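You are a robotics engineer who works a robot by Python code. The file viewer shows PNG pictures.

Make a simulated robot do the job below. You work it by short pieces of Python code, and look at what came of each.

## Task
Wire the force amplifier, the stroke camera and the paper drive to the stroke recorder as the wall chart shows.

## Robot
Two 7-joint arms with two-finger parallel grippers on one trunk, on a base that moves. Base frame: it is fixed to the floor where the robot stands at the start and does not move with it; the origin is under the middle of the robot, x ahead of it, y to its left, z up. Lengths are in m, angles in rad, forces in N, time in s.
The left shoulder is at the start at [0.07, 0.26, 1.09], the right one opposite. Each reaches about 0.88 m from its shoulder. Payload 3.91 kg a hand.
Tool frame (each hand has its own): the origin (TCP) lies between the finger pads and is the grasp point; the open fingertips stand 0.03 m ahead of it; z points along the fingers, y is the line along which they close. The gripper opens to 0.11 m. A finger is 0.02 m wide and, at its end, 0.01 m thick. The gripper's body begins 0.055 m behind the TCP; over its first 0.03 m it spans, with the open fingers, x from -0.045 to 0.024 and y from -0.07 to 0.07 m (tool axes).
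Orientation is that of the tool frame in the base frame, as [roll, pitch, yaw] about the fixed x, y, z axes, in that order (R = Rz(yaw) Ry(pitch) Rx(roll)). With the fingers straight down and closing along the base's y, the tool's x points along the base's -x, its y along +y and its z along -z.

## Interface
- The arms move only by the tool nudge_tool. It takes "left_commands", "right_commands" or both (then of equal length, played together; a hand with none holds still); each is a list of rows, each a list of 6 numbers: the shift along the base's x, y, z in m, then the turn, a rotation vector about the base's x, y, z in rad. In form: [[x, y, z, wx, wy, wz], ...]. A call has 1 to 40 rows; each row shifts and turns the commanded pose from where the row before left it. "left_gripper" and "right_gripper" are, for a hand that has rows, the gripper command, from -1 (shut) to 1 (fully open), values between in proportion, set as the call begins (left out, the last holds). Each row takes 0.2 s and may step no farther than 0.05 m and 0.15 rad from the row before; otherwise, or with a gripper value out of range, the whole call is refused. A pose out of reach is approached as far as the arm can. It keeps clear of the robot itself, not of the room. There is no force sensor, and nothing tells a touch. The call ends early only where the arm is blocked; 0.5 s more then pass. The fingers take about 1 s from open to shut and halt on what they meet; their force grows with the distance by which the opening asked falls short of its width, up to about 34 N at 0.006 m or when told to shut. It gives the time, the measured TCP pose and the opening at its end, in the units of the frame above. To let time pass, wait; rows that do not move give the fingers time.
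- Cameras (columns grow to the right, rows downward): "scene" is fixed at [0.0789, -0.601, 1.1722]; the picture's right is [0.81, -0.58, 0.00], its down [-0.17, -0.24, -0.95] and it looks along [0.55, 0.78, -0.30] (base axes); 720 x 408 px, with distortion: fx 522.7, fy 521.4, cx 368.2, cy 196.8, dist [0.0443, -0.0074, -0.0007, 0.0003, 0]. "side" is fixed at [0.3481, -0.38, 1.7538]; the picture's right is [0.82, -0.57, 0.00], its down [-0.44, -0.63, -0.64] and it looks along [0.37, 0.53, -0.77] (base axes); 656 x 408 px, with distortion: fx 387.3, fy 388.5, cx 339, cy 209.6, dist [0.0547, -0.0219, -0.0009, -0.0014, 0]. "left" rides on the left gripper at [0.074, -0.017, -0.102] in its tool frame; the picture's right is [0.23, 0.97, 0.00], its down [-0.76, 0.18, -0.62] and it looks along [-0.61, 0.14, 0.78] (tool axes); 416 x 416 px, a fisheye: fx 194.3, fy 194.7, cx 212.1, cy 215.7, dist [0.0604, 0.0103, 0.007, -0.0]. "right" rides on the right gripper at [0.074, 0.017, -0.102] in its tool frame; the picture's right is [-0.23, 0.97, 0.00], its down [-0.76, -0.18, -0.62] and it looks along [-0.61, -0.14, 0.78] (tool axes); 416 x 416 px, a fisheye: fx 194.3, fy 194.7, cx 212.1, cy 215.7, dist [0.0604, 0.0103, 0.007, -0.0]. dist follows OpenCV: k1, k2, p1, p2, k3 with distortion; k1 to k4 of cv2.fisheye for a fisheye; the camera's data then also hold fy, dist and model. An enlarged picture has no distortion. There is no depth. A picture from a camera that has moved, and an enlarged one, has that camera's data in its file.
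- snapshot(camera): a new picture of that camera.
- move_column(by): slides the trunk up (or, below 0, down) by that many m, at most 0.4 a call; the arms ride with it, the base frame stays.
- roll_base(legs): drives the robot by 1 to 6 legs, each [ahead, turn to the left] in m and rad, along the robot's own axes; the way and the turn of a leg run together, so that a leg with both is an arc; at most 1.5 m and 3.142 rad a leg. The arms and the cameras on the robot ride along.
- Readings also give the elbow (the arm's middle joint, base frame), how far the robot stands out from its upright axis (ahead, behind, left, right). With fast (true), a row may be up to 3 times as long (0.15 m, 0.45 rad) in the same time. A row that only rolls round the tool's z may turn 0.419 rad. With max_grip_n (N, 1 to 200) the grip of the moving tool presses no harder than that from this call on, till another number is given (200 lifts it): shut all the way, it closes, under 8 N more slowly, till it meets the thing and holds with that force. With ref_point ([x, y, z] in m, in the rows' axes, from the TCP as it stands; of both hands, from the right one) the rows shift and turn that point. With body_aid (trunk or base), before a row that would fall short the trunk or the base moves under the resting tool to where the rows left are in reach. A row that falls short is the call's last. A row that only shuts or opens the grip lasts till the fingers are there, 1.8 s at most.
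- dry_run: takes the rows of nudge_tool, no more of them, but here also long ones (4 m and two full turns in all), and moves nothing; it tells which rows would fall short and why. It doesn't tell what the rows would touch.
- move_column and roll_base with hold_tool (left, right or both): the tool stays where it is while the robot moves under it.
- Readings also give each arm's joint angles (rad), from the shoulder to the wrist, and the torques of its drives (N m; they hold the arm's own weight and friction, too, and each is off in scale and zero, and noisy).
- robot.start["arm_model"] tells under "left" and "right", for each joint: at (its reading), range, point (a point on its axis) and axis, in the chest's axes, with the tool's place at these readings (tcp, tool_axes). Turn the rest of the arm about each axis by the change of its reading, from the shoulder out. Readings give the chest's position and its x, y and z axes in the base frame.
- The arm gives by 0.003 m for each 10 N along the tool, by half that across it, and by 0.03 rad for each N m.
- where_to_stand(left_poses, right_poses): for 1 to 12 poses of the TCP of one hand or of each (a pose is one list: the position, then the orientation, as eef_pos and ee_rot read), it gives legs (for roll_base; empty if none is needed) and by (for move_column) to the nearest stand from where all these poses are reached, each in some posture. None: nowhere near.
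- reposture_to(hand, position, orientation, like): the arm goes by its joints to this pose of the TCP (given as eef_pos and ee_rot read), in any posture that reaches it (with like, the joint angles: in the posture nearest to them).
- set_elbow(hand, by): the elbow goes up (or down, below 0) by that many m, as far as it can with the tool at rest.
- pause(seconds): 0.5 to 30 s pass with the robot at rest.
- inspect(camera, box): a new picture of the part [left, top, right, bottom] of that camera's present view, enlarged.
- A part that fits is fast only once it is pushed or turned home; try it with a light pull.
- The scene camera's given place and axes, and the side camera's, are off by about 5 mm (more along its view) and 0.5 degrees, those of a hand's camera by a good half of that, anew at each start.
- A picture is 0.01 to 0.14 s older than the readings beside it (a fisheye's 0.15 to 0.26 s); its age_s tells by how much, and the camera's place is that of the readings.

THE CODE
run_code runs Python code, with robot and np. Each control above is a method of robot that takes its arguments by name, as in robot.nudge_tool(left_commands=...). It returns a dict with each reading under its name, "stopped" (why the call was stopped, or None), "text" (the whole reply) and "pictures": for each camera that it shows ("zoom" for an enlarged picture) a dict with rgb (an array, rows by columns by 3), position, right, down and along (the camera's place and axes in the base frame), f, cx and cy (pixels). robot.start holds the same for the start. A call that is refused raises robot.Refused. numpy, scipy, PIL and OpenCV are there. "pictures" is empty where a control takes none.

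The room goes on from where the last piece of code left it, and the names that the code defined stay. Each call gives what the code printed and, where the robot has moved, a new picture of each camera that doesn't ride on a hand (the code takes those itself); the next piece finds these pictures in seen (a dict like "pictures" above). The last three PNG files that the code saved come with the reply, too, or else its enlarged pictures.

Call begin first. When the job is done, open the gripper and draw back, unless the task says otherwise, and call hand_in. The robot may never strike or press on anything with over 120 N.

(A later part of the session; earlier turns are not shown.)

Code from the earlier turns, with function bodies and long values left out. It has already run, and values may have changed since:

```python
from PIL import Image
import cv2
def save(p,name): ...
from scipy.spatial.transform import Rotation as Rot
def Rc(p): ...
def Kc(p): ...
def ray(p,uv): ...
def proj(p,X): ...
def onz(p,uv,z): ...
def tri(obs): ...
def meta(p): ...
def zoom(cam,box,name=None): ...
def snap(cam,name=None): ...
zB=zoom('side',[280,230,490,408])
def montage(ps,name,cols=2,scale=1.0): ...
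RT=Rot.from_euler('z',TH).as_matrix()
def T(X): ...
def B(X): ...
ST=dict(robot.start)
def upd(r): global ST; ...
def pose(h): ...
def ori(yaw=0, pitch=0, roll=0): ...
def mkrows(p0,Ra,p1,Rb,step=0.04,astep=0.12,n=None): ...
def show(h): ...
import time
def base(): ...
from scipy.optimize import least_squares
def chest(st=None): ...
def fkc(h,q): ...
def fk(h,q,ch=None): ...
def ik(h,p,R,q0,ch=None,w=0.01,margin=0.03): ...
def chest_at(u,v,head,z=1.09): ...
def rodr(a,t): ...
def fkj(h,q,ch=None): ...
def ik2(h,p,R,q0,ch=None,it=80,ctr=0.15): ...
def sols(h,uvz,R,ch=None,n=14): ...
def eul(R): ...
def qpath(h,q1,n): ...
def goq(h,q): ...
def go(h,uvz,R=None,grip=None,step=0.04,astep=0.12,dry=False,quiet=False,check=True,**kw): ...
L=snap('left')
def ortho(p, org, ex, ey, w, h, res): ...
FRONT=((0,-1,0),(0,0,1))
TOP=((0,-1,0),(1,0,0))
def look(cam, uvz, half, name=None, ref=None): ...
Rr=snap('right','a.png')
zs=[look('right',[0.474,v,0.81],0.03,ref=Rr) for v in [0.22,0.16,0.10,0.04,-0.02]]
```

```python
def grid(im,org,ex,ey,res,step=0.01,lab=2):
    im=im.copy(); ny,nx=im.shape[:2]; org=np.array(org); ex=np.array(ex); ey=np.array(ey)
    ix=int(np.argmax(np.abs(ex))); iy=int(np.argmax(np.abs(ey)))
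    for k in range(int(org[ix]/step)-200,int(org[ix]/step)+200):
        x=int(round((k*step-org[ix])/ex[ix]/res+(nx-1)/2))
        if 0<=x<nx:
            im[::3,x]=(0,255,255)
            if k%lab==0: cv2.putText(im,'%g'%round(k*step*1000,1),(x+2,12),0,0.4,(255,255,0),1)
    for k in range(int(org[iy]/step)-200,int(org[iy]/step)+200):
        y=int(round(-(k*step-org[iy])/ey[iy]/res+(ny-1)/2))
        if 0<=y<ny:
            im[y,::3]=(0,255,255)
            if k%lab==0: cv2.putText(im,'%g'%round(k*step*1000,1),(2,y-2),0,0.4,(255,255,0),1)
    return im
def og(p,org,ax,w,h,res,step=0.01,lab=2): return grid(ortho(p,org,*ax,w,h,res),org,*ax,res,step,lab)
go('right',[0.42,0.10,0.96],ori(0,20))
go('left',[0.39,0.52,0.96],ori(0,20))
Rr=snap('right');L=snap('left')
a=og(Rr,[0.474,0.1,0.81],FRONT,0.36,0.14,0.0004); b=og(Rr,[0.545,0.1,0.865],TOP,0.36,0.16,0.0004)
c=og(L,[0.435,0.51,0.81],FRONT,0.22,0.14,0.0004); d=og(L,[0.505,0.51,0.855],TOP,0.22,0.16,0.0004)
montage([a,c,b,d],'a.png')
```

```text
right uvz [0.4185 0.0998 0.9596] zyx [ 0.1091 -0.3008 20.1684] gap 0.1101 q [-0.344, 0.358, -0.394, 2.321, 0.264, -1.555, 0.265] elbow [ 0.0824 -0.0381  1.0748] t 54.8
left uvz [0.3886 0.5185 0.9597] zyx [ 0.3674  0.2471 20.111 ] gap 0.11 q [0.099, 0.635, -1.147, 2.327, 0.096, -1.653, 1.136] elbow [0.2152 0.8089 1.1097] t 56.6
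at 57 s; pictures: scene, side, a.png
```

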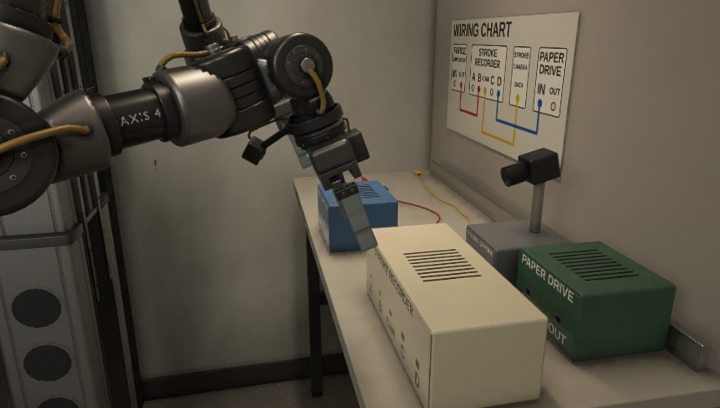

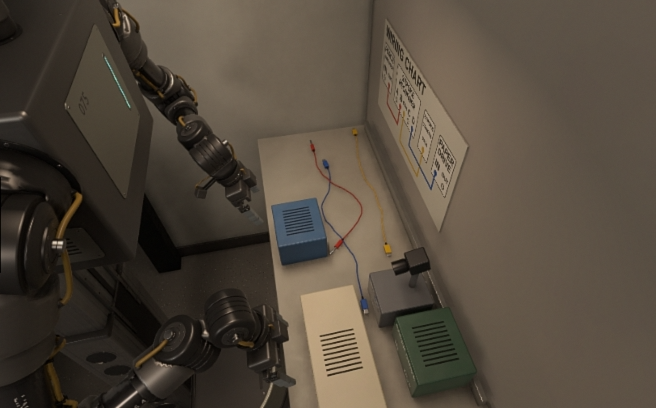

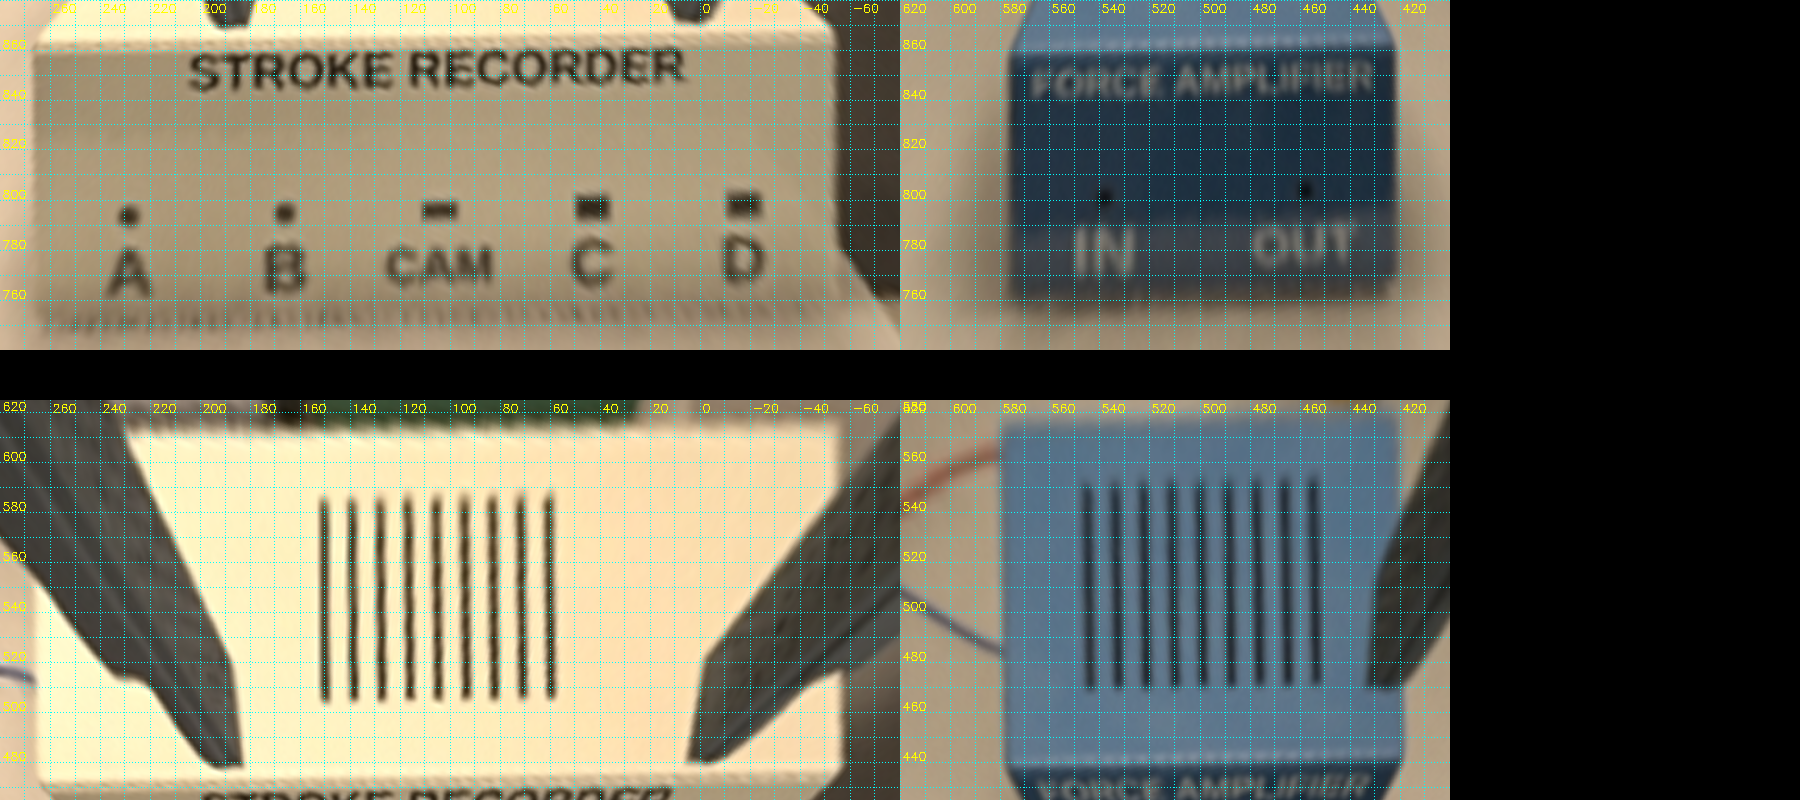

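```python
FE={'A':([.476,.229,.772],FRONT),'B':([.476,.166,.773],FRONT),'CAM':([.476,.104,.774],FRONT),'C':([.476,.043,.775],FRONT),'D':([.476,-.018,.776],FRONT),
'ST':([.476,.195,.849],FRONT),'ER':([.476,.018,.851],FRONT),
'v1':([.505,.150,.865],TOP),'v2':([.586,.150,.865],TOP),'v3':([.506,.060,.865],TOP),'v4':([.587,.060,.865],TOP),
'IN':([.436,.538,.779],FRONT),'OUT':([.436,.458,.781],FRONT),'FO':([.436,.556,.845],FRONT),'aER':([.436,.445,.847],FRONT),
'a1':([.470,.543,.855],TOP),'a2':([.551,.545,.855],TOP),'a3':([.472,.453,.855],TOP),'a4':([.553,.455,.855],TOP)}
FE={k:[np.array(v[0]),v[1]] for k,v in FE.items()}
TM={}; VIEWS=[]; RES=0.0002
def gray(im): 
    g=cv2.cvtColor(im,cv2.COLOR_RGB2GRAY).astype(np.float32); return cv2.GaussianBlur(g,(0,0),1.5)
def visible(p,k):
    X=B(FE[k][0]); d=X-p['position']; d/=np.linalg.norm(d); n=B(np.cross(*FE[k][1])); c=proj(p,X); H,W=p['rgb'].shape[:2]
    return d@n<-0.22 and d@p['along']>0.5 and 15<c[0]<W-15 and 15<c[1]<(H-15 if H!=W else 275)
def match(z,k,search=0.009):
    X,ax=FE[k]; tm=TM[k]; 
    o=gray(ortho(z,X,*ax,tm.shape[1]*RES+2*search,tm.shape[0]*RES+2*search,RES))
    s=cv2.matchTemplate(o,tm,cv2.TM_CCOEFF_NORMED); _,mx,_,(i,j)=cv2.minMaxLoc(s)
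    if not(0<i<s.shape[1]-1 and 0<j<s.shape[0]-1): return None,0
    di=(s[j,i-1]-s[j,i+1])/(2*(s[j,i-1]+s[j,i+1]-2*s[j,i])); dj=(s[j-1,i]-s[j+1,i])/(2*(s[j-1,i]+s[j+1,i]-2*s[j,i]))
    off=((i+di-(s.shape[1]-1)/2)*np.array(ax[0])-(j+dj-(s.shape[0]-1)/2)*np.array(ax[1]))*RES
    return X+off,mx
def collect(cam,keys=None,new=(),search=0.009,thr=0.85):
    p=snap(cam); V=dict(cam=cam,pos=np.array(p['position']),R=Rc(p),obs={},z={})
    if cam in('left','right'): V['tool']=pose(cam)
    for k in keys or FE:
        if not visible(p,k): continue
        if k not in TM and k not in new: continue
        z=look(cam,FE[k][0],0.03,ref=p)
        if k not in TM:
            hh=0.016 if k in('ST','ER','FO','aER','PA','VE','cST','cRA') else 0.024
            TM[k]=gray(ortho(z,FE[k][0],*FE[k][1],0.024,hh,RES))
        X,sc=match(z,k,search)
        if sc>thr:
            d=(B(X)-V['pos'])@V['R']; V['obs'][k]=d/np.linalg.norm(d)
    VIEWS.append(V); print(cam,len(V['obs']),list(V['obs']))
    return V
t0=time.time()
collect('right',new=['A','B','CAM','C','D','ST','ER','v1','v2','v3','v4'])
collect('left',new=['IN','OUT','FO','aER','a1','a2','a3','a4'])
print(time.time()-t0)
montage([np.dstack([np.clip(t,0,255)]*3) for t in TM.values()],'a.png',cols=10)
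```

```text
right 11 ['A', 'B', 'CAM', 'C', 'D', 'ST', 'ER', 'v1', 'v2', 'v3', 'v4']
left 8 ['IN', 'OUT', 'FO', 'aER', 'a1', 'a2', 'a3', 'a4']
13.774120807647705
at 57 s; pictures: a.png
```

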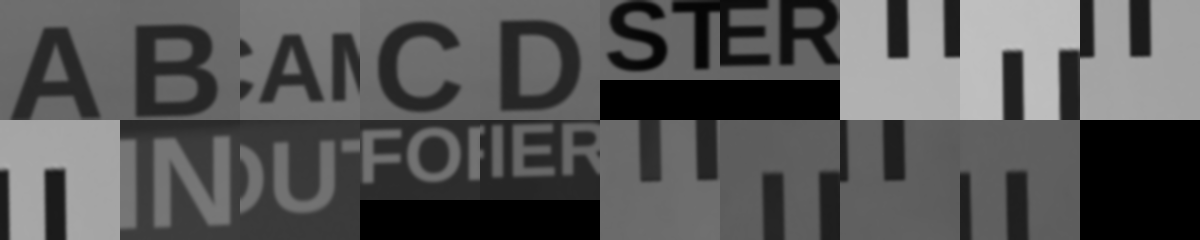

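```python
go('left',[0.44,0.64,0.96],ori(0,20),quiet=True); collect('left')
for uvz,R in [([0.42,0.13,0.87],ori(0,20)),([0.42,0.13,0.94],ori(0,20)),([0.46,0.18,0.94],ori(-45,15)),([0.52,0.12,0.93],ori(-85,0)),([0.50,0.10,0.93],ori(0,5)),([0.46,0.05,0.94],ori(45,15)),([0.52,0.16,0.93],ori(85,0)),([0.45,0.33,0.94],ori(45,15)),([0.45,0.12,0.95],ori(0,15))]:
    try:
        go('right',uvz,R)
    except RuntimeError as e:
        print('skip',uvz,e)
        if 'stopped' in str(e): break
        continue
    collect('right')
```

```text
left 7 ['IN', 'OUT', 'FO', 'aER', 'a1', 'a3', 'a4']
right uvz [0.42   0.13   0.8691] zyx [ 0.193   0.0859 19.6525] gap 0.1101 q [-0.298, 0.361, -0.541, 2.025, 0.246, -1.295, 0.405] elbow [ 0.0947 -0.032   1.0744] t 59.1
right 4 ['B', 'CAM', 'D', 'ST']
right uvz [0.4207 0.1294 0.9403] zyx [ 0.0791  0.0857 20.1108] gap 0.1101 q [-0.166, 0.539, -0.763, 2.25, 0.389, -1.515, 0.518] elbow [ 0.1423 -0.094   1.0901] t 60.0
right 11 ['A', 'B', 'CAM', 'C', 'D', 'ST', 'ER', 'v1', 'v2', 'v3', 'v4']
right uvz [0.4603 0.1797 0.9389] zyx [-45.162    0.1987  15.1835] gap 0.1101 q [0.168, 0.393, -0.979, 2.051, 0.319, -1.88, 1.47] elbow [ 0.253  -0.0355  1.0739] t 61.9
right 7 ['A', 'B', 'CAM', 'ST', 'v1', 'v2', 'v3']
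right uvz [0.5193 0.12   0.9295] zyx [-84.8066  -0.1485  -0.2865] gap 0.1101 q [0.105, 0.188, -0.442, 1.85, 0.656, -1.937, 1.293] elbow [0.2404 0.0267 1.0581] t 63.8
right 4 ['v1', 'v2', 'v3', 'v4']
skip [0.5, 0.1, 0.93] right hand would fall short: row 13 (row 13: the arm would meet the robot's body; short by 0.001 m and 0.052 rad; another posture of the arm reaches the last pose; with body_aid the robot looks for a place from which the rows are in reach)
right uvz [0.4614 0.0498 0.9426] zyx [44.9959 -0.1432 15.4699] gap 0.1101 q [-0.127, -0.176, 0.29, 2.11, 0.422, -1.834, -1.501] elbow [0.1567 0.1419 1.0515] t 68.1
right 5 ['ER', 'v1', 'v2', 'v3', 'v4']
right uvz [0.5201 0.1604 0.9282] zyx [84.9136 -0.034  -0.2865] gap 0.1101 q [0.054, 0.016, -0.253, 1.847, 0.075, -1.899, -1.295] elbow [0.2232 0.0842 1.0472] t 70.1
right 4 ['v1', 'v2', 'v3', 'v4']
right uvz [0.4497 0.3281 0.9396] zyx [44.7401 -0.0328 15.2407] gap 0.1101 q [-0.003, 0.049, -0.805, 1.96, 0.262, -1.66, -0.222] elbow [0.195  0.0904 1.0471] t 72.0
right 2 ['v1', 'v2']
right uvz [0.4494 0.1216 0.9519] zyx [ 0.0711  0.0882 14.8396] gap 0.1101 q [-0.147, 0.36, -0.567, 2.208, 0.541, -1.691, 0.126] elbow [ 0.1504 -0.0332  1.066 ] t 74.0
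right 11 ['A', 'B', 'CAM', 'C', 'D', 'ST', 'ER', 'v1', 'v2', 'v3', 'v4']
at 74 s; pictures: scene, side, 236_zoom.png, 237_zoom.png, 238_zoom.png
```

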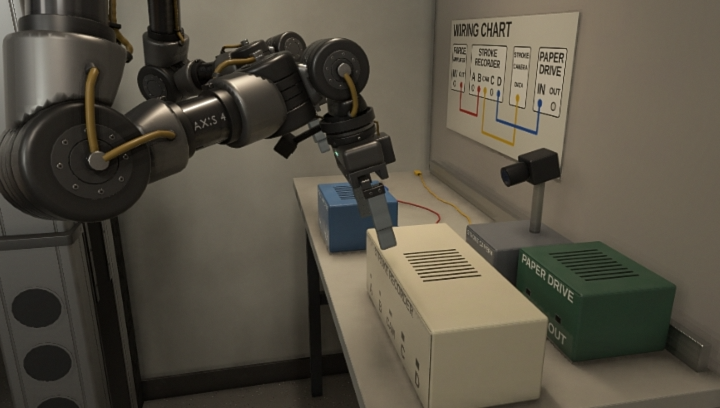

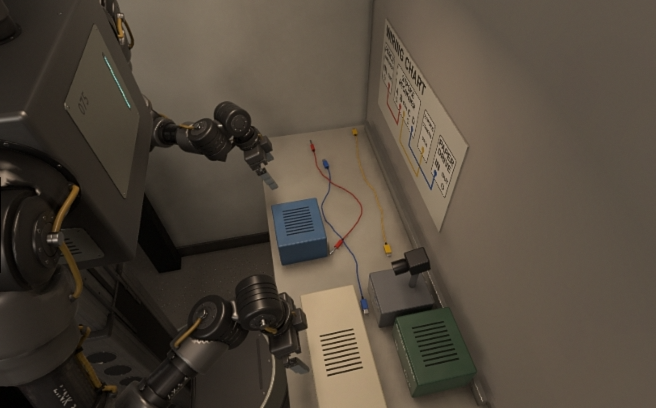

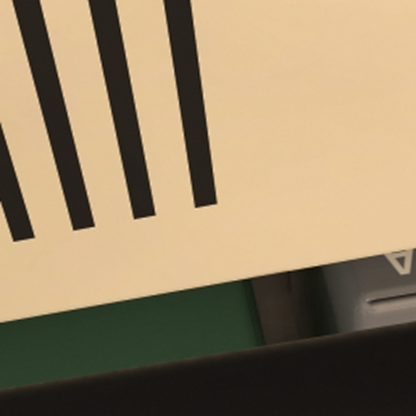

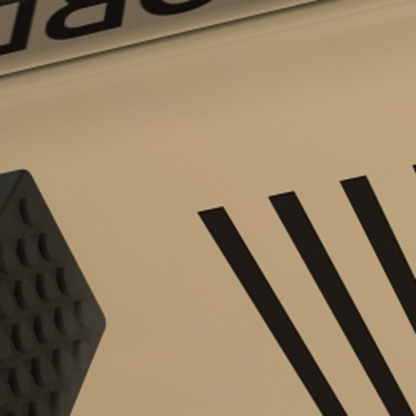

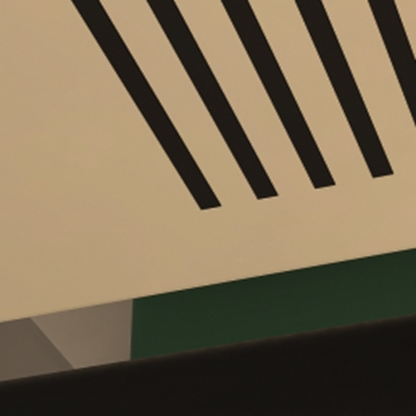

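```python
def tiny(): Image.fromarray(np.zeros((8,8,3),np.uint8)).save('t.png')
go('right',[0.42,-0.05,0.95],ori(0,15)); collect('right')
for uvz,R in [([0.46,0.60,0.94],ori(-45,15)),([0.48,0.52,0.93],ori(-85,0)),([0.44,0.44,0.94],ori(-50,15)),([0.44,0.52,0.94],ori(0,15)),([0.385,0.52,0.87],ori(0,15)),([0.40,0.52,0.94],ori(0,15)),([0.46,0.48,0.94],ori(45,15)),([0.50,0.54,0.93],ori(80,0)),([0.44,0.62,0.95],ori(0,20))]:
    try:
        go('left',uvz,R)
    except RuntimeError as e:
        print('skip',uvz,e)
        if 'stopped' in str(e): break
        continue
    collect('left')
collect('scene',search=0.015,thr=0.75);collect('side',search=0.015,thr=0.75)
tiny()
```

```text
right uvz [ 0.4212 -0.0516  0.9483] zyx [ 0.3596  0.3096 14.9544] gap 0.1101 q [-0.237, 0.106, 0.173, 2.164, 1.012, -1.784, -1.105] elbow [0.1174 0.0406 1.0511] t 75.5
right 9 ['A', 'B', 'CAM', 'C', 'D', 'ST', 'ER', 'v1', 'v4']
left uvz [0.4609 0.6024 0.9406] zyx [-44.8616   0.2542  14.9543] gap 0.11 q [-0.113, 0.169, -0.305, 2.096, 1.098, -1.834, -1.506] elbow [0.1569 0.6588 1.0526] t 77.4
left 3 ['a1', 'a2', 'a4']
left uvz [0.4806 0.5196 0.9296] zyx [-85.094   -0.2058   0.0573] gap 0.11 q [0.101, 0.225, -0.684, 1.925, 0.707, -1.946, -1.484] elbow [0.2345 0.6726 1.0554] t 79.5
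left 0 []
left uvz [0.44   0.441  0.9402] zyx [-49.9375  -0.0882  14.7823] gap 0.11 q [-0.005, 0.185, -0.86, 2.07, 0.892, -1.721, -0.864] elbow [0.1901 0.6517 1.0497] t 81.0
left 1 ['a3']
left uvz [0.439  0.5193 0.9402] zyx [ 0.1504 -0.2539 15.2408] gap 0.11 q [0.166, 0.506, -1.176, 2.157, 0.89, -1.691, 0.339] elbow [0.2387 0.7636 1.0882] t 83.0
left 7 ['IN', 'OUT', 'aER', 'a1', 'a2', 'a3', 'a4']
left uvz [0.3871 0.5204 0.8695] zyx [ 0.0443  0.1987 15.1835] gap 0.11 q [-0.112, 0.414, -1.038, 2.014, 0.956, -1.414, 0.129] elbow [0.1469 0.7318 1.0695] t 84.3
left 3 ['IN', 'OUT', 'FO']
left uvz [0.3986 0.5193 0.9411] zyx [-0.2011  0.1437 14.6678] gap 0.11 q [0.265, 0.602, -1.449, 2.234, 0.867, -1.674, 0.597] elbow [0.2611 0.7928 1.1083] t 85.8
left 8 ['IN', 'OUT', 'FO', 'aER', 'a1', 'a2', 'a3', 'a4']
left uvz [0.4614 0.4799 0.9383] zyx [44.8301  0.0881 15.0688] gap 0.11 q [0.442, 0.384, -1.435, 1.979, 0.848, -1.939, 1.33] elbow [0.33   0.7176 1.1003] t 88.0
left 3 ['a1', 'a2', 'a3']
left uvz [0.4978 0.5405 0.9294] zyx [80.1578  0.034   0.    ] gap 0.11 q [0.239, 0.319, -0.869, 1.855, 1.121, -2.004, 1.161] elbow [0.279  0.701  1.0732] t 89.6
left 3 ['a1', 'a2', 'a3']
left uvz [0.4417 0.6206 0.9507] zyx [ 0.1294 -0.2472 20.0537] gap 0.11 q [-0.166, 0.428, -0.632, 2.232, 1.161, -1.573, -0.415] elbow [0.138  0.7443 1.076 ] t 92.7
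left 8 ['IN', 'OUT', 'FO', 'aER', 'a1', 'a2', 'a3', 'a4']
scene 6 ['CAM', 'C', 'D', 'v2', 'v3', 'v4']
side 7 ['v1', 'v2', 'v3', 'v4', 'a1', 'a2', 'a3']
at 93 s; pictures: scene, side, t.png
```

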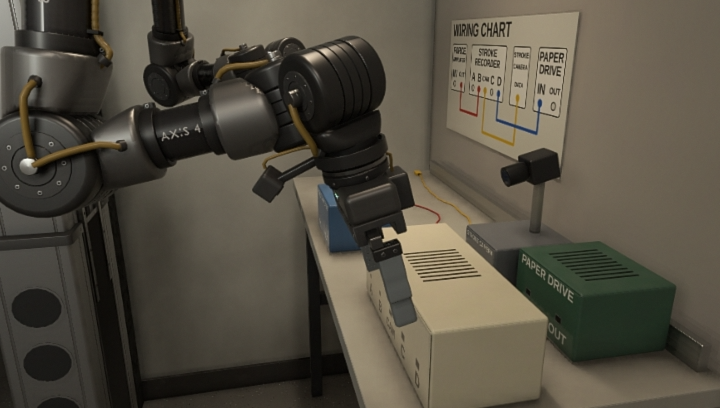

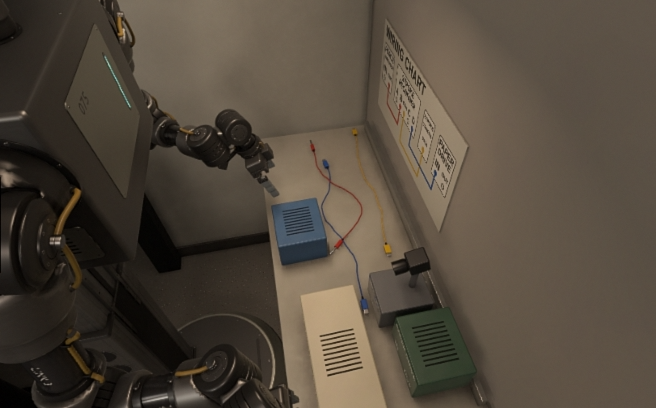

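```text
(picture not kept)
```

```python
CAMS=['left','right','scene','side']
CAL={c:np.zeros(6) for c in CAMS}
def ba(sp=0.0008,sr=0.003,verbose=True):
    Vs=[V for V in VIEWS if len(V['obs'])>0]
    keys=[k for k in FE if sum(k in V['obs'] for V in Vs)>=2]; ki={k:i for i,k in enumerate(keys)}
    nk=len(keys); nv=len(Vs)
    x0=np.r_[np.concatenate([CAL[c] for c in CAMS]),np.concatenate([B(FE[k][0]) for k in keys]),np.zeros(6*nv)]
    def f(x,det=False):
        cal=x[:24].reshape(4,6); P=x[24:24+3*nk].reshape(-1,3); N=x[24+3*nk:].reshape(-1,6); out=[];dd=[]
        for V,n in zip(Vs,N):
            c=cal[CAMS.index(V['cam'])]
            pos=V['pos']+V['R']@c[:3]; R=V['R']@Rot.from_rotvec(c[3:]).as_matrix()
            if 'tool' in V:
                dR=Rot.from_rotvec(n[3:]).as_matrix(); pos=V['tool'][0]+n[:3]+dR@(pos-V['tool'][0]); R=dR@R
            ks=[k for k in V['obs'] if k in ki]
            if not ks: continue
            d=(P[[ki[k] for k in ks]]-pos)@R; o=np.array([V['obs'][k] for k in ks]); e=np.cross(d,o)
            out.append((e/0.00012).ravel()); dd.append((V['cam'],ks,np.linalg.norm(e,axis=1)))
        if det: return dd
        sc=np.array([[.003]*3+[.006]*3]*2+[[.006]*3+[.009]*3]*2)
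        return np.r_[np.concatenate(out),(cal/sc).ravel(),(N/np.r_[[sp]*3,[sr]*3]).ravel()]
    s=least_squares(f,x0,loss='soft_l1',f_scale=2.0,x_scale=1e-3)
    x=s.x
    for i,c in enumerate(CAMS): CAL[c]=x[6*i:6*i+6].copy()
    for k in keys: FE[k][0]=T(x[24+3*ki[k]:27+3*ki[k]])
    N=x[24+3*nk:].reshape(-1,6)
    for V,n in zip(Vs,N): V['n']=n
    if verbose:
        cov=np.linalg.inv(s.jac.T@s.jac); sd=np.sqrt(np.diag(cov))
        for i,c in enumerate(CAMS): print(c,(CAL[c]*1000).round(2),'+-',(sd[6*i:6*i+6]*1000).round(2))
        for k in keys: print(k,(FE[k][0]*1000).round(1),(sd[24+3*ki[k]:27+3*ki[k]]*1000).round(2))
        for d,n in zip(f(x,True),N): print(d[0],len(d[1]),'max res mm',(d[2].max()*1000).round(2),d[1][int(d[2].argmax())],(n*1000).round(1))
t0=time.time(); ba(); print(time.time()-t0); tiny()
```

```text
left [ 3.61  0.67 -4.11  6.24 -3.42  9.  ] +- [0.82 1.59 1.51 3.31 2.91 2.88]
right [-1.99  0.55 -1.04 -2.42 -3.86  2.44] +- [0.52 1.27 1.16 2.07 2.03 1.9 ]
scene [-8.48 -1.07 -8.34  2.34  1.46 -2.35] +- [1.84 2.22 2.31 2.31 2.24 2.39]
side [ 5.87 -5.92 -1.63 -5.46 -2.05  6.85] +- [3.61 3.86 2.65 3.66 3.23 2.65]
A [470.3 222.  781.9] [0.49 0.51 1.79]
B [470.7 161.3 781.3] [0.47 0.47 1.77]
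CAM [471.  100.9 780.9] [0.49 0.51 1.77]
C [471.3  40.9 780.6] [0.54 0.59 1.77]
D [471.6 -19.8 780.3] [0.61 0.72 1.77]
ST [470.6 189.4 855.7] [0.43 0.44 1.69]
ER [471.7  15.8 854.6] [0.54 0.61 1.69]
v1 [500.6 145.8 869.2] [0.44 0.42 1.67]
v2 [580.  145.2 869.3] [0.56 0.46 1.69]
v3 [500.9  57.3 869.2] [0.5  0.52 1.67]
v4 [580.3  56.7 869.2] [0.59 0.57 1.69]
IN [429.7 542.3 783.4] [0.68 0.7  1.88]
OUT [430.8 462.6 782.3] [0.62 0.73 1.87]
FO [430.  559.7 849.2] [0.62 0.63 1.9 ]
aER [431.5 449.1 847.9] [0.55 0.66 1.87]
a1 [460.2 545.9 862.2] [0.57 0.61 1.9 ]
a2 [539.2 547.3 861.4] [0.58 0.61 1.94]
a3 [461.7 458.4 861.5] [0.5  0.59 1.87]
a4 [540.1 459.9 861.1] [0.6  0.63 1.95]
right 11 max res mm 0.06 A [-0.7 -0.4  0.2  1.6  1.7 -3.7]
left 8 max res mm 0.1 a1 [ 0.9  1.2  0.5  1.1 -0.6  1.4]
left 7 max res mm 0.15 a3 [-1.6 -2.1  0.6 -5.3  2.1  1.4]
right 4 max res mm 0.09 CAM [-0.3  1.4 -0.4 -2.   0.4 -2. ]
right 11 max res mm 0.08 v4 [-1.1 -1.  -2.  -2.4 -1.4 -2. ]
right 7 max res mm 0.09 A [ 0.5  0.5 -0.3 -0.1  3.4  7.4]
right 4 max res mm 0.08 v4 [-0.1 -0.7 -0.2 -1.3  0.   3.4]
right 5 max res mm 0.06 ER [  0.1  -1.5   0.3   1.5  -0.2 -15. ]
right 4 max res mm 0.07 v2 [-0.4  0.4 -0.3 -0.1  0.8 -2.3]
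right 2 max res mm 0.07 v1 [ 1.  -0.3  0.8 -1.4  1.1  6.6]
right 11 max res mm 0.11 A [-0.4 -0.8  0.6  4.4 -1.9  2.3]
right 9 max res mm 0.11 ST [ 3.9  6.5  0.3  0.3 -1.1 -1. ]
left 3 max res mm 0.03 a2 [-0.8  0.1 -0.3  0.   1.5  0.9]
left 1 max res mm 0.04 a3 [ 2.4  3.  -0.2  1.6 -1.5  0.4]
left 7 max res mm 0.2 a3 [ -0.4  -2.7  -0.3   5.7  -7.3 -32.8]
left 3 max res mm 0.04 OUT [-1.4  0.  -0.1 -0.2  1.5 -0.9]
left 8 max res mm 0.12 a4 [ 1.3 -0.7 -1.  -0.5  0.1  1.9]
left 3 max res mm 0.09 a1 [0.5 0.2 0.5 1.  2.4 1.3]
left 3 max res mm 7.25 a2 [-1.1  1.2  1.2 -4.5 -2.6 -2. ]
left 8 max res mm 0.11 a4 [ 0.4  0.2 -0.5 -0.8 -2.2  0.2]
scene 6 max res mm 0.03 v4 [0. 0. 0. 0. 0. 0.]
side 7 max res mm 0.24 a1 [0. 0. 0. 0. 0. 0.]
12.38969874382019
at 93 s; pictures: t.png
```

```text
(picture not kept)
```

```python
_go=go
def wait(s=0.5): return upd(robot.pause(seconds=s))
def go(h,uvz,R=None,settle=True,quiet=False,**kw):
    r=_go(h,uvz,R,quiet=True,**kw)
    if kw.get('dry'): return r
    if settle: wait(0.6)
    if not quiet: show(h)
    return r
VIEWS=[V for V in VIEWS if 'tool' not in V]
def tour(h,poses):
    for uvz,R in poses:
        try: go(h,uvz,R,quiet=True)
        except RuntimeError as e:
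            print('skip',uvz,str(e)[:120])
            if 'stopped' in str(e): raise
            continue
        collect(h)
tour('left',[([0.44,0.64,0.96],ori(0,20)),([0.46,0.60,0.94],ori(-45,15)),([0.48,0.52,0.93],ori(-85,0)),([0.44,0.40,0.94],ori(-50,15)),([0.44,0.52,0.94],ori(0,15)),([0.385,0.52,0.87],ori(0,15)),([0.40,0.52,0.94],ori(0,15)),([0.46,0.48,0.94],ori(45,15)),([0.50,0.54,0.93],ori(80,0)),([0.50,0.55,0.95],ori(0,30)),([0.44,0.62,0.95],ori(0,20))])
tour('right',[([0.42,-0.03,0.95],ori(0,15)),([0.42,0.13,0.94],ori(0,20)),([0.42,0.13,0.87],ori(0,20)),([0.45,0.10,0.94],ori(0,35)),([0.46,0.18,0.94],ori(-45,15)),([0.52,0.12,0.93],ori(-85,0)),([0.46,0.10,0.93],ori(0,15)),([0.46,0.05,0.94],ori(45,15)),([0.52,0.16,0.93],ori(85,0)),([0.45,0.33,0.94],ori(35,15)),([0.45,0.12,0.95],ori(0,15))])
ba(); tiny()
```

```text
left 4 ['aER', 'a1', 'a3', 'a4']
left 3 ['a1', 'a2', 'a4']
left 4 ['a1', 'a2', 'a3', 'a4']
left 8 ['A', 'IN', 'OUT', 'aER', 'a1', 'a2', 'a3', 'a4']
left 6 ['FO', 'aER', 'a1', 'a2', 'a3', 'a4']
left 3 ['IN', 'OUT', 'FO']
left 7 ['IN', 'OUT', 'FO', 'aER', 'a1', 'a2', 'a4']
left 3 ['a1', 'a2', 'a3']
left 4 ['a1', 'a2', 'a3', 'a4']
left 4 ['a1', 'a2', 'a3', 'a4']
left 8 ['IN', 'OUT', 'FO', 'aER', 'a1', 'a2', 'a3', 'a4']
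right 9 ['A', 'B', 'CAM', 'C', 'D', 'ST', 'ER', 'v1', 'v4']
right 11 ['A', 'B', 'CAM', 'C', 'D', 'ST', 'ER', 'v1', 'v2', 'v3', 'v4']
right 4 ['B', 'CAM', 'D', 'ST']
right 11 ['A', 'B', 'CAM', 'C', 'D', 'ST', 'ER', 'v1', 'v2', 'v3', 'v4']
skip [0.46, 0.18, 0.94] right hand would fall short: row 3, 4, 5, 6, 7, 8 (row 3: the arm would meet the robot's body; short by 0.003 m and 0.03
skip [0.52, 0.12, 0.93] right hand would fall short: row 5, 6, 7, 8, 9, 10, 11, 12, 13, 14 (row 5: the arm would meet the robot's body; short by
right 11 ['A', 'B', 'CAM', 'C', 'D', 'ST', 'ER', 'v1', 'v2', 'v3', 'v4']
right 10 ['B', 'CAM', 'C', 'D', 'ER', 'v1', 'v2', 'v3', 'v4', 'a1']
right 4 ['v1', 'v2', 'v3', 'v4']
right 6 ['A', 'B', 'ST', 'v1', 'v2', 'a4']
right 11 ['A', 'B', 'CAM', 'C', 'D', 'ST', 'ER', 'v1', 'v2', 'v3', 'v4']
left [ 1.32 -0.54 -3.7  -0.2   0.47  2.07] +- [0.51 1.09 0.94 1.99 1.87 1.67]
right [-1.53  3.1  -1.2  -1.92 -4.87  0.93] +- [0.7  1.14 0.93 2.32 1.81 1.67]
scene [-5.13 -2.19 -1.14  3.57 -1.73 -3.76] +- [1.88 2.08 1.84 2.17 2.11 2.39]
side [-0.22 -0.26  4.15 -0.51  2.59  0.61] +- [2.7  2.74 1.87 2.43 2.38 2.12]
A [470.9 220.6 786.2] [0.49 0.52 1.4 ]
B [471.4 160.6 785.6] [0.53 0.58 1.41]
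CAM [472.  101.1 785.1] [0.58 0.65 1.42]
C [472.4  41.5 784.9] [0.64 0.73 1.44]
D [473.  -18.4 784.5] [0.71 0.82 1.46]
ST [471.2 188.4 859.1] [0.5  0.53 1.34]
ER [472.8  17.  858.1] [0.64 0.75 1.39]
v1 [501.  145.5 872.4] [0.52 0.58 1.34]
v2 [579.5 145.1 872.6] [0.58 0.62 1.37]
v3 [501.5  57.9 872.4] [0.6  0.7  1.36]
v4 [580.1  57.4 872.5] [0.65 0.74 1.39]
IN [429.9 540.  784.5] [0.49 0.43 1.48]
OUT [431.5 460.5 783.7] [0.44 0.42 1.48]
FO [429.9 557.5 849.9] [0.47 0.42 1.42]
aER [432.1 447.1 848.7] [0.38 0.41 1.39]
a1 [460.5 544.  862.6] [0.41 0.4  1.38]
a2 [538.8 546.  862.5] [0.46 0.42 1.38]
a3 [462.  456.6 862.7] [0.37 0.37 1.35]
a4 [540.1 458.5 862.6] [0.44 0.41 1.37]
scene 6 max res mm 0.03 D [-0.  0.  0. -0. -0. -0.]
side 7 max res mm 0.06 v2 [-0. -0. -0. -0. -0. -0.]
left 4 max res mm 0.02 a4 [-0.2 -0.1 -0.  -0.   1.1 -0.7]
left 3 max res mm 0.04 a1 [-0.9  0.2  0.1 -0.7  0.9  0.7]
left 4 max res mm 0.06 a4 [ 0.4  0.1 -0.3 -0.3 -0.6  0.6]
left 8 max res mm 0.06 a4 [-0.1 -0.4 -0.2  0.7  1.4 -0.1]
left 6 max res mm 0.08 a1 [-0.6  0.1 -0.3 -0.2 -0.7 -0. ]
left 3 max res mm 0.05 IN [ 0.9  0.3  0.7 -0.4 -1.8  0.5]
left 7 max res mm 0.06 a1 [ 0.4 -0.1  0.1  1.5 -0.9 -0.1]
left 3 max res mm 0.04 a3 [-1.1  0.3 -0.3  1.1  0.5 -0.3]
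left 4 max res mm 0.05 a4 [ 0.5  0.1  0.1 -0.3 -0.4 -0.4]
left 4 max res mm 0.07 a1 [-1.   1.4  0.4  0.2  0.2 -0.4]
left 8 max res mm 0.17 a2 [ 1.  -1.5 -0.4  0.1  0.6 -0.3]
right 9 max res mm 0.06 v4 [ 0.7  1.1  0.4  0.4 -0.7 -0.3]
right 11 max res mm 0.07 B [-0.1 -1.1 -0.1  0.1  0.7  0.1]
right 4 max res mm 0.09 CAM [-0.5  1.3  0.6  0.4  0.7  0.4]
right 11 max res mm 0.07 v4 [-0.1  0.2 -0.6  0.2 -0.  -0.7]
right 11 max res mm 0.07 B [ 0.3 -0.7 -0.9 -0.9 -0.9 -0.4]
right 10 max res mm 0.21 v2 [-0.6 -0.5  0.4 -0.7 -1.1 -0.2]
right 4 max res mm 0.07 v4 [ 0.2 -0.6 -0.4 -1.7  0.3  0.1]
right 6 max res mm 0.05 ST [ 0.5  0.8 -0.3  1.4 -1.9  0.8]
right 11 max res mm 0.07 B [ 0.1 -1.1  1.   0.7  1.1 -0.6]
at 139 s; pictures: scene, side, t.png
```

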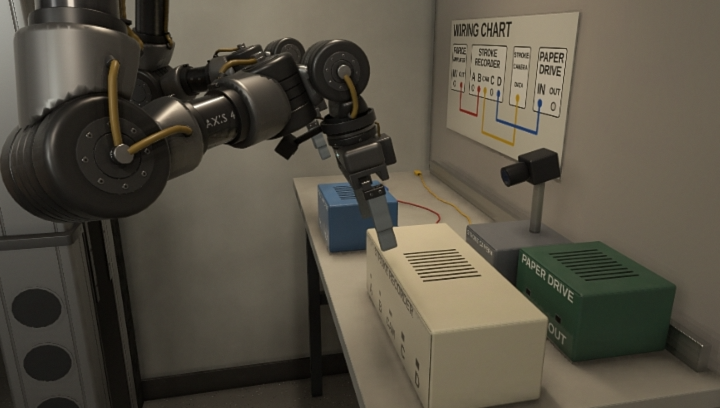

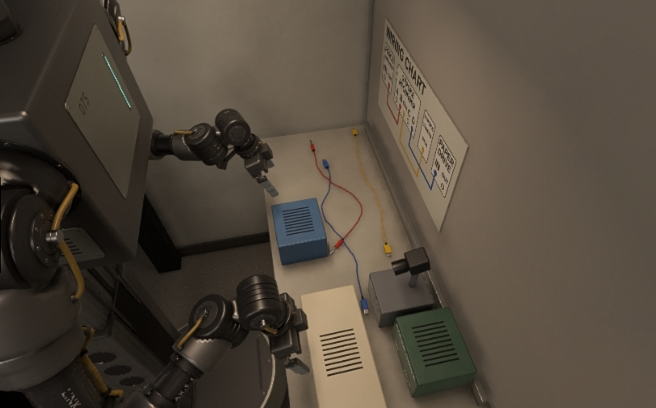

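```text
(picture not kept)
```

```python
ba(sp=0.0007,sr=0.001,verbose=False)
for c in CAMS: print(c,(CAL[c]*1000).round(2))
for k in ['A','D','v1','IN','OUT','a1']: print(k,FE[k][0])
def fix(p,cam):
    if p.get('fixed'): return p
    q=dict(p); R=Rc(p); c=CAL[cam]; q['position']=np.array(p['position'])+R@c[:3]; R2=R@Rot.from_rotvec(c[3:]).as_matrix()
    q['right'],q['down'],q['along']=R2.T; q['fixed']=True; q['cam']=cam
    if cam in('left','right'): q['tool']=p.get('tool') or pose(cam)
    return q
def S(cam): return fix(snap(cam),cam)
def LK(cam,uvz,half,ref=None): return fix(look(cam,uvz,half,ref=ref or S(cam)),cam)
def tool2b(h,x): p,R=pose(h); return T(p+R@np.array(x))
def mark(p,pts,col=(0,255,255),r=4):
    im=np.ascontiguousarray(np.asarray(p['rgb']).astype(np.uint8))
    for X in pts:
        u,v=proj(p,B(X)); 
        if abs(u)<5000 and abs(v)<5000: cv2.drawMarker(im,(int(round(u)),int(round(v))),col,cv2.MARKER_CROSS,2*r+1,1)
    return im
ims=[];FZ={}
for h in ['left','right']:
    for s in [1,-1]:
        z=LK(h,tool2b(h,[0,s*0.055,0.025]),0.02); FZ[h,s]=z
        ims.append(mark(z,[tool2b(h,[x,s*0.055,0.03]) for x in(-0.01,0.01)]))
montage(ims,'a.png',cols=4)
```

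```text
left [ 1.4  -0.58 -3.76 -0.46  0.01  2.08]
right [-1.35  3.32 -1.4  -2.1  -5.44  0.48]
scene [-5.27 -2.92 -1.12  3.   -1.63 -3.92]
side [-0.88 -0.91  4.25 -1.04  3.14  0.21]
A [0.4708 0.2206 0.7864]
D [ 0.4729 -0.0184  0.7849]
v1 [0.501  0.1455 0.8727]
IN [0.43   0.5399 0.7844]
OUT [0.4316 0.4604 0.7835]
a1 [0.4605 0.544  0.8626]
at 139 s; pictures: a.png
```

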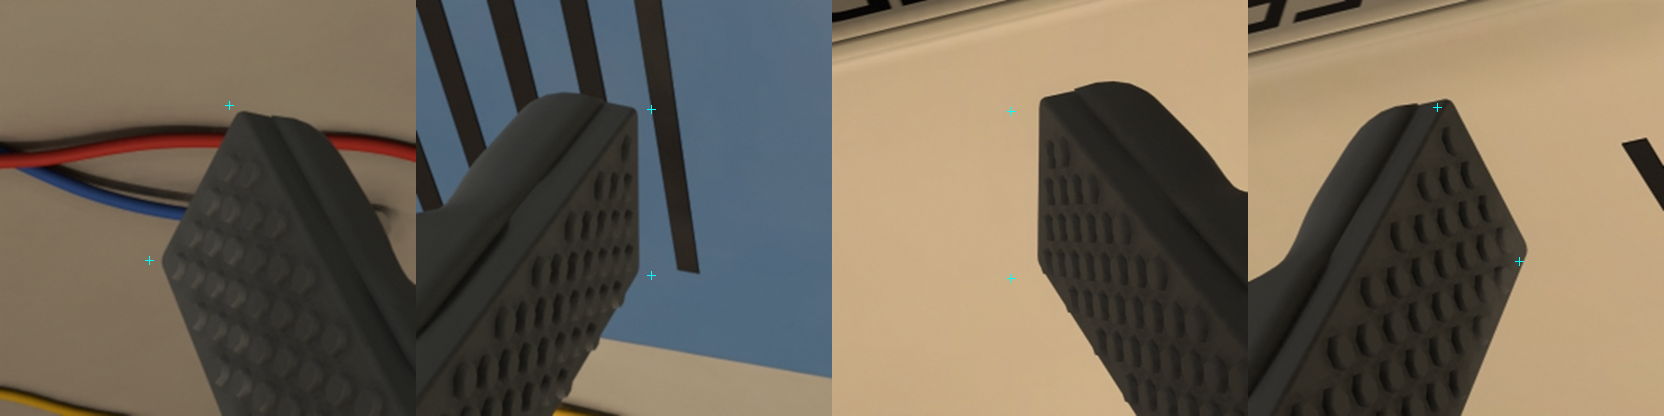

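```python
h1=LK('scene',[0.75,0.24,0.96],0.07); h2=LK('side',[0.75,0.24,0.96],0.07)
go('right',[0.53,0.12,0.94],ori(0,15))
go('right',[0.61,0.12,0.92],ori(0,10))
pr=S('right'); 
g1=LK('right',[0.69,0.12,0.81],0.05,pr); g2=LK('right',[0.665,0.24,0.81],0.05,pr)
montage([h1,h2],'a.png')
montage([np.rot90(x['rgb'],2) for x in (pr,g2,g1)],'b.png',cols=3)
```

```text
right uvz [0.53   0.1204 0.9387] zyx [ 0.2725  0.1989 14.897 ] gap 0.1101 q [0.021, 0.215, -0.482, 1.97, 0.714, -1.686, -0.19] elbow [0.2109 0.0203 1.0522] t 140.5
right uvz [0.6096 0.121  0.9216] zyx [-0.0967 -0.4845 10.199 ] gap 0.1101 q [0.215, 0.058, -0.321, 1.628, 0.653, -1.67, -0.325] elbow [0.2837 0.0721 1.0629] t 142.3
at 142 s; pictures: scene, side, a.png, b.png
```

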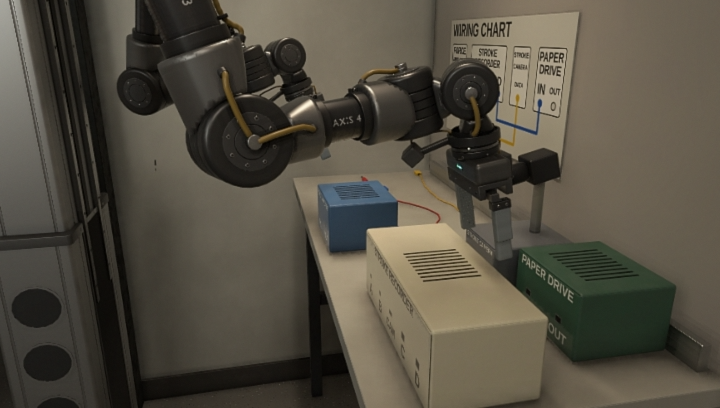

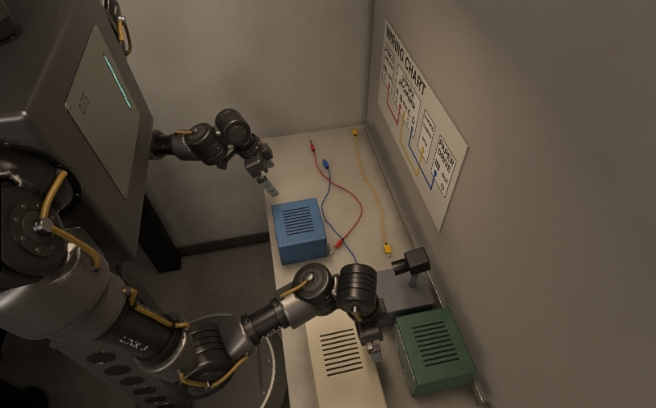

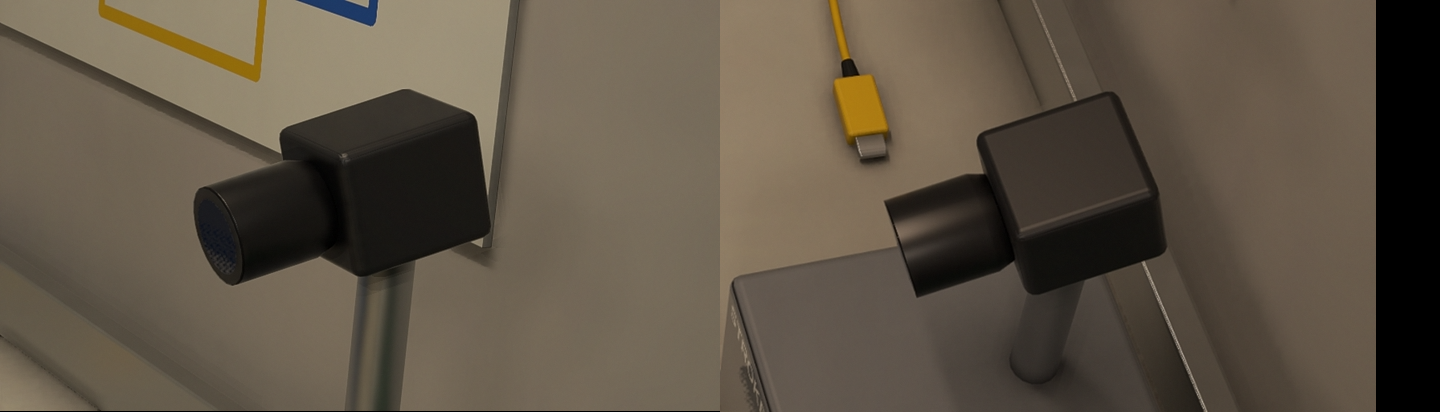

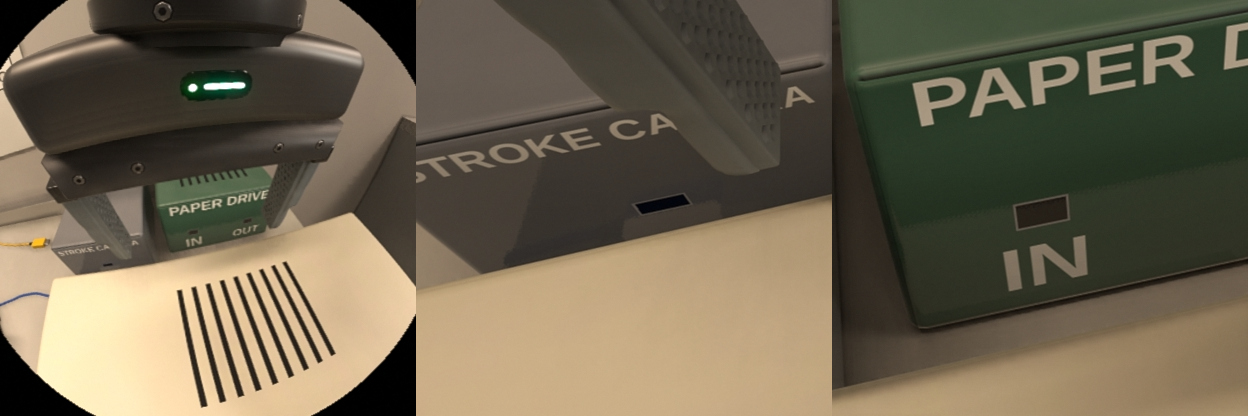

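```python
def TR(*obs):
    X,res=tri(list(obs)); return T(X),res*1000
def unrot(p,uv): H,W=p['rgb'].shape[:2]; return (W-1-uv[0],H-1-uv[1])
print('lens top',TR((h1,(207,187)),(h2,(175,243))))
print('head FRtop',TR((h1,(345,156)),(h2,(300,231))),'FLtop',TR((h1,(282,131)),(h2,(260,135))),'BRtop',TR((h1,(473,114)),(h2,(436,190))),'FRbot',TR((h1,(358,274)),(h2,(312,293))))
go('right',[0.61,0.21,0.92],ori(0,10))
pr2=S('right'); 
k1=LK('right',[0.69,0.12,0.805],0.03,pr2); k2=LK('right',[0.665,0.24,0.805],0.03,pr2)
pl=S('left'); k3=LK('left',[0.66,0.24,0.805],0.07,pl); k4=LK('scene',[0.69,0.12,0.805],0.03)
montage([k1,k2,k3],'a.png',cols=3); save(k4,'b.png')
```

```text
lens top (array([0.6909, 0.2302, 0.9713]), array([1.3984, 1.3984]))
head FRtop (array([0.7301, 0.219 , 0.9824]), array([0.2941, 0.2941])) FLtop (array([0.729 , 0.2577, 0.9819]), array([0.0969, 0.0969])) BRtop (array([0.7737, 0.2181, 0.9943]), array([0.0667, 0.0667])) FRbot (array([0.7389, 0.2175, 0.9431]), array([0.4877, 0.4877]))
right uvz [0.6094 0.2101 0.9203] zyx [-0.1182  0.0334 10.1414] gap 0.1101 q [0.271, 0.003, -0.541, 1.553, 0.684, -1.651, -0.136] elbow [0.3033 0.1005 1.0674] t 144.0
at 144 s; pictures: scene, side, a.png, b.png
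```

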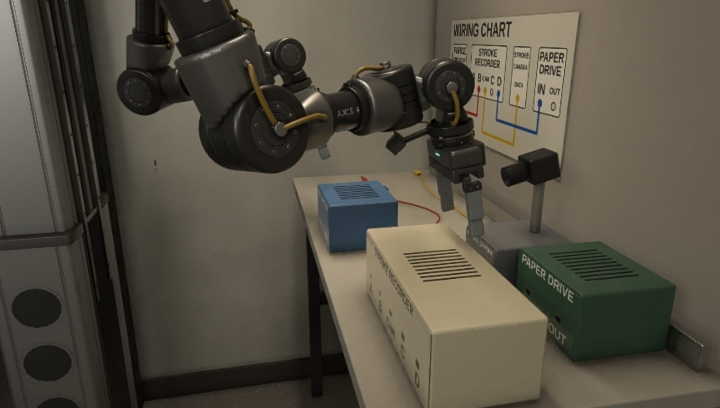

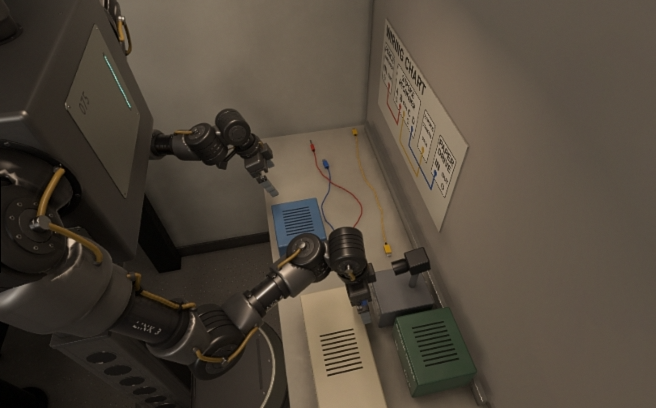

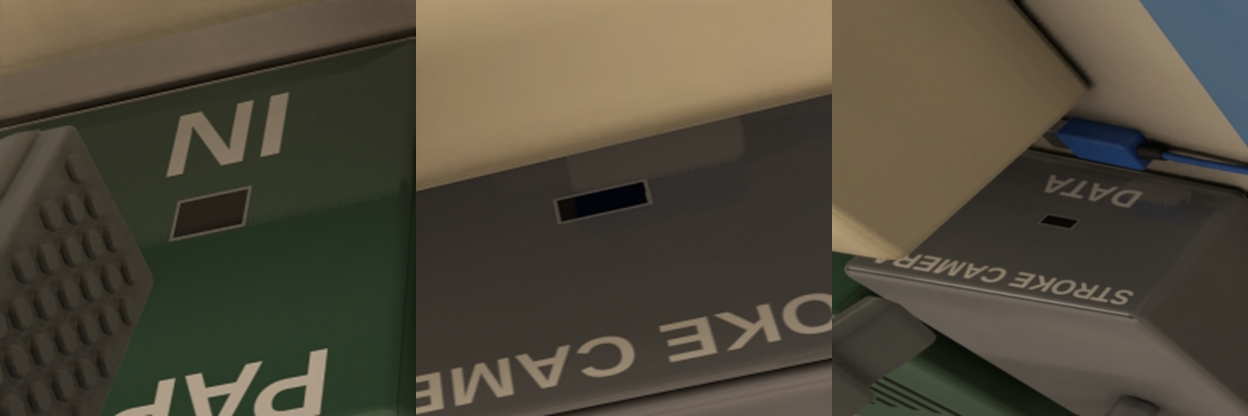

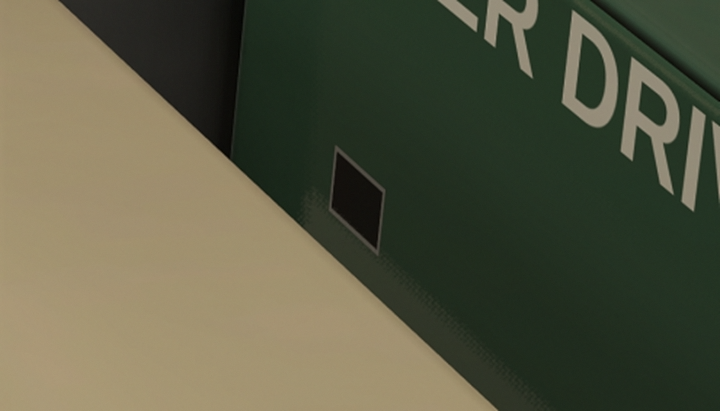

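```python
pIN=TR((g1,unrot(g1,(210,212.5))),(k1,(210.5,213.5)),(k4,(357.5,200)));print('paper IN',pIN)
pDA=TR((g2,unrot(g2,(247,204))),(k2,(187,201.5)),(k3,(227,221)));print('DATA',pDA)
def onp(p,uv,ax,val):
    o=T(p['position']); d=T(ray(p,uv)); return o+d*(val-o[ax])/d[ax]
print('IN frame',[onp(k1,uv,0,pIN[0][0]) for uv in [(177,202),(251,186),(246,225),(169,241)]])
print('DATA frame',[onp(k2,uv,0,pDA[0][0]) for uv in [(138,199),(231,179),(236,204),(142,224)]])
print('rec back edge',onp(k2,(0,190),2,0.8725),onp(k2,(415,94),2,0.8725))
print('rec BL corner',TR((k3,(73,258)),(fix(zB,'side'),(254,128))),onp(k3,(260,85),2,0.7625))
go('right',[0.52,0.12,0.94],ori(0,15))
go('left',[0.60,0.80,0.90],ori(0,15))
pl=S('left')
a=LK('left',[0.606,0.935,0.768],0.045,pl); b=LK('left',[0.636,0.83,0.768],0.035,pl)
c=LK('side',[0.606,0.935,0.768],0.06); d=LK('side',[0.636,0.83,0.768],0.06)
montage([pl,a,b],'a.png',cols=3); montage([c,d],'b.png')
```

```text
paper IN (array([0.6895, 0.12  , 0.8059]), array([0.3605, 0.4619, 0.2397]))
DATA (array([0.6599, 0.2375, 0.8064]), array([0.4005, 0.8563, 1.2481]))
IN frame [array([0.6895, 0.1127, 0.8014]), array([0.6895, 0.1268, 0.8012]), array([0.6895, 0.1272, 0.8114]), array([0.6895, 0.1128, 0.8115])]
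DATA frame [array([0.6599, 0.2307, 0.8043]), array([0.6599, 0.245 , 0.8045]), array([0.6599, 0.2447, 0.8111]), array([0.6599, 0.2306, 0.8109])]
rec back edge [0.6096 0.2156 0.8725] [0.6094 0.2572 0.8725]
rec BL corner (array([0.6085, 0.2606, 0.8694]), array([0.2929, 0.2929])) [0.6063 0.2605 0.7625]
right uvz [0.5214 0.12   0.94  ] zyx [ 0.0949 -0.2544 14.8398] gap 0.1101 q [0.016, 0.246, -0.525, 1.99, 0.757, -1.688, -0.18] elbow [0.2074 0.0057 1.0541] t 145.9
left uvz [0.5995 0.7986 0.9001] zyx [-0.0505 -0.3647 15.0691] gap 0.11 q [0.328, -0.026, 0.538, 1.463, 0.674, -1.489, -1.213] elbow [0.3185 0.6112 1.0773] t 148.4
at 148 s; pictures: scene, side, a.png, b.png
```

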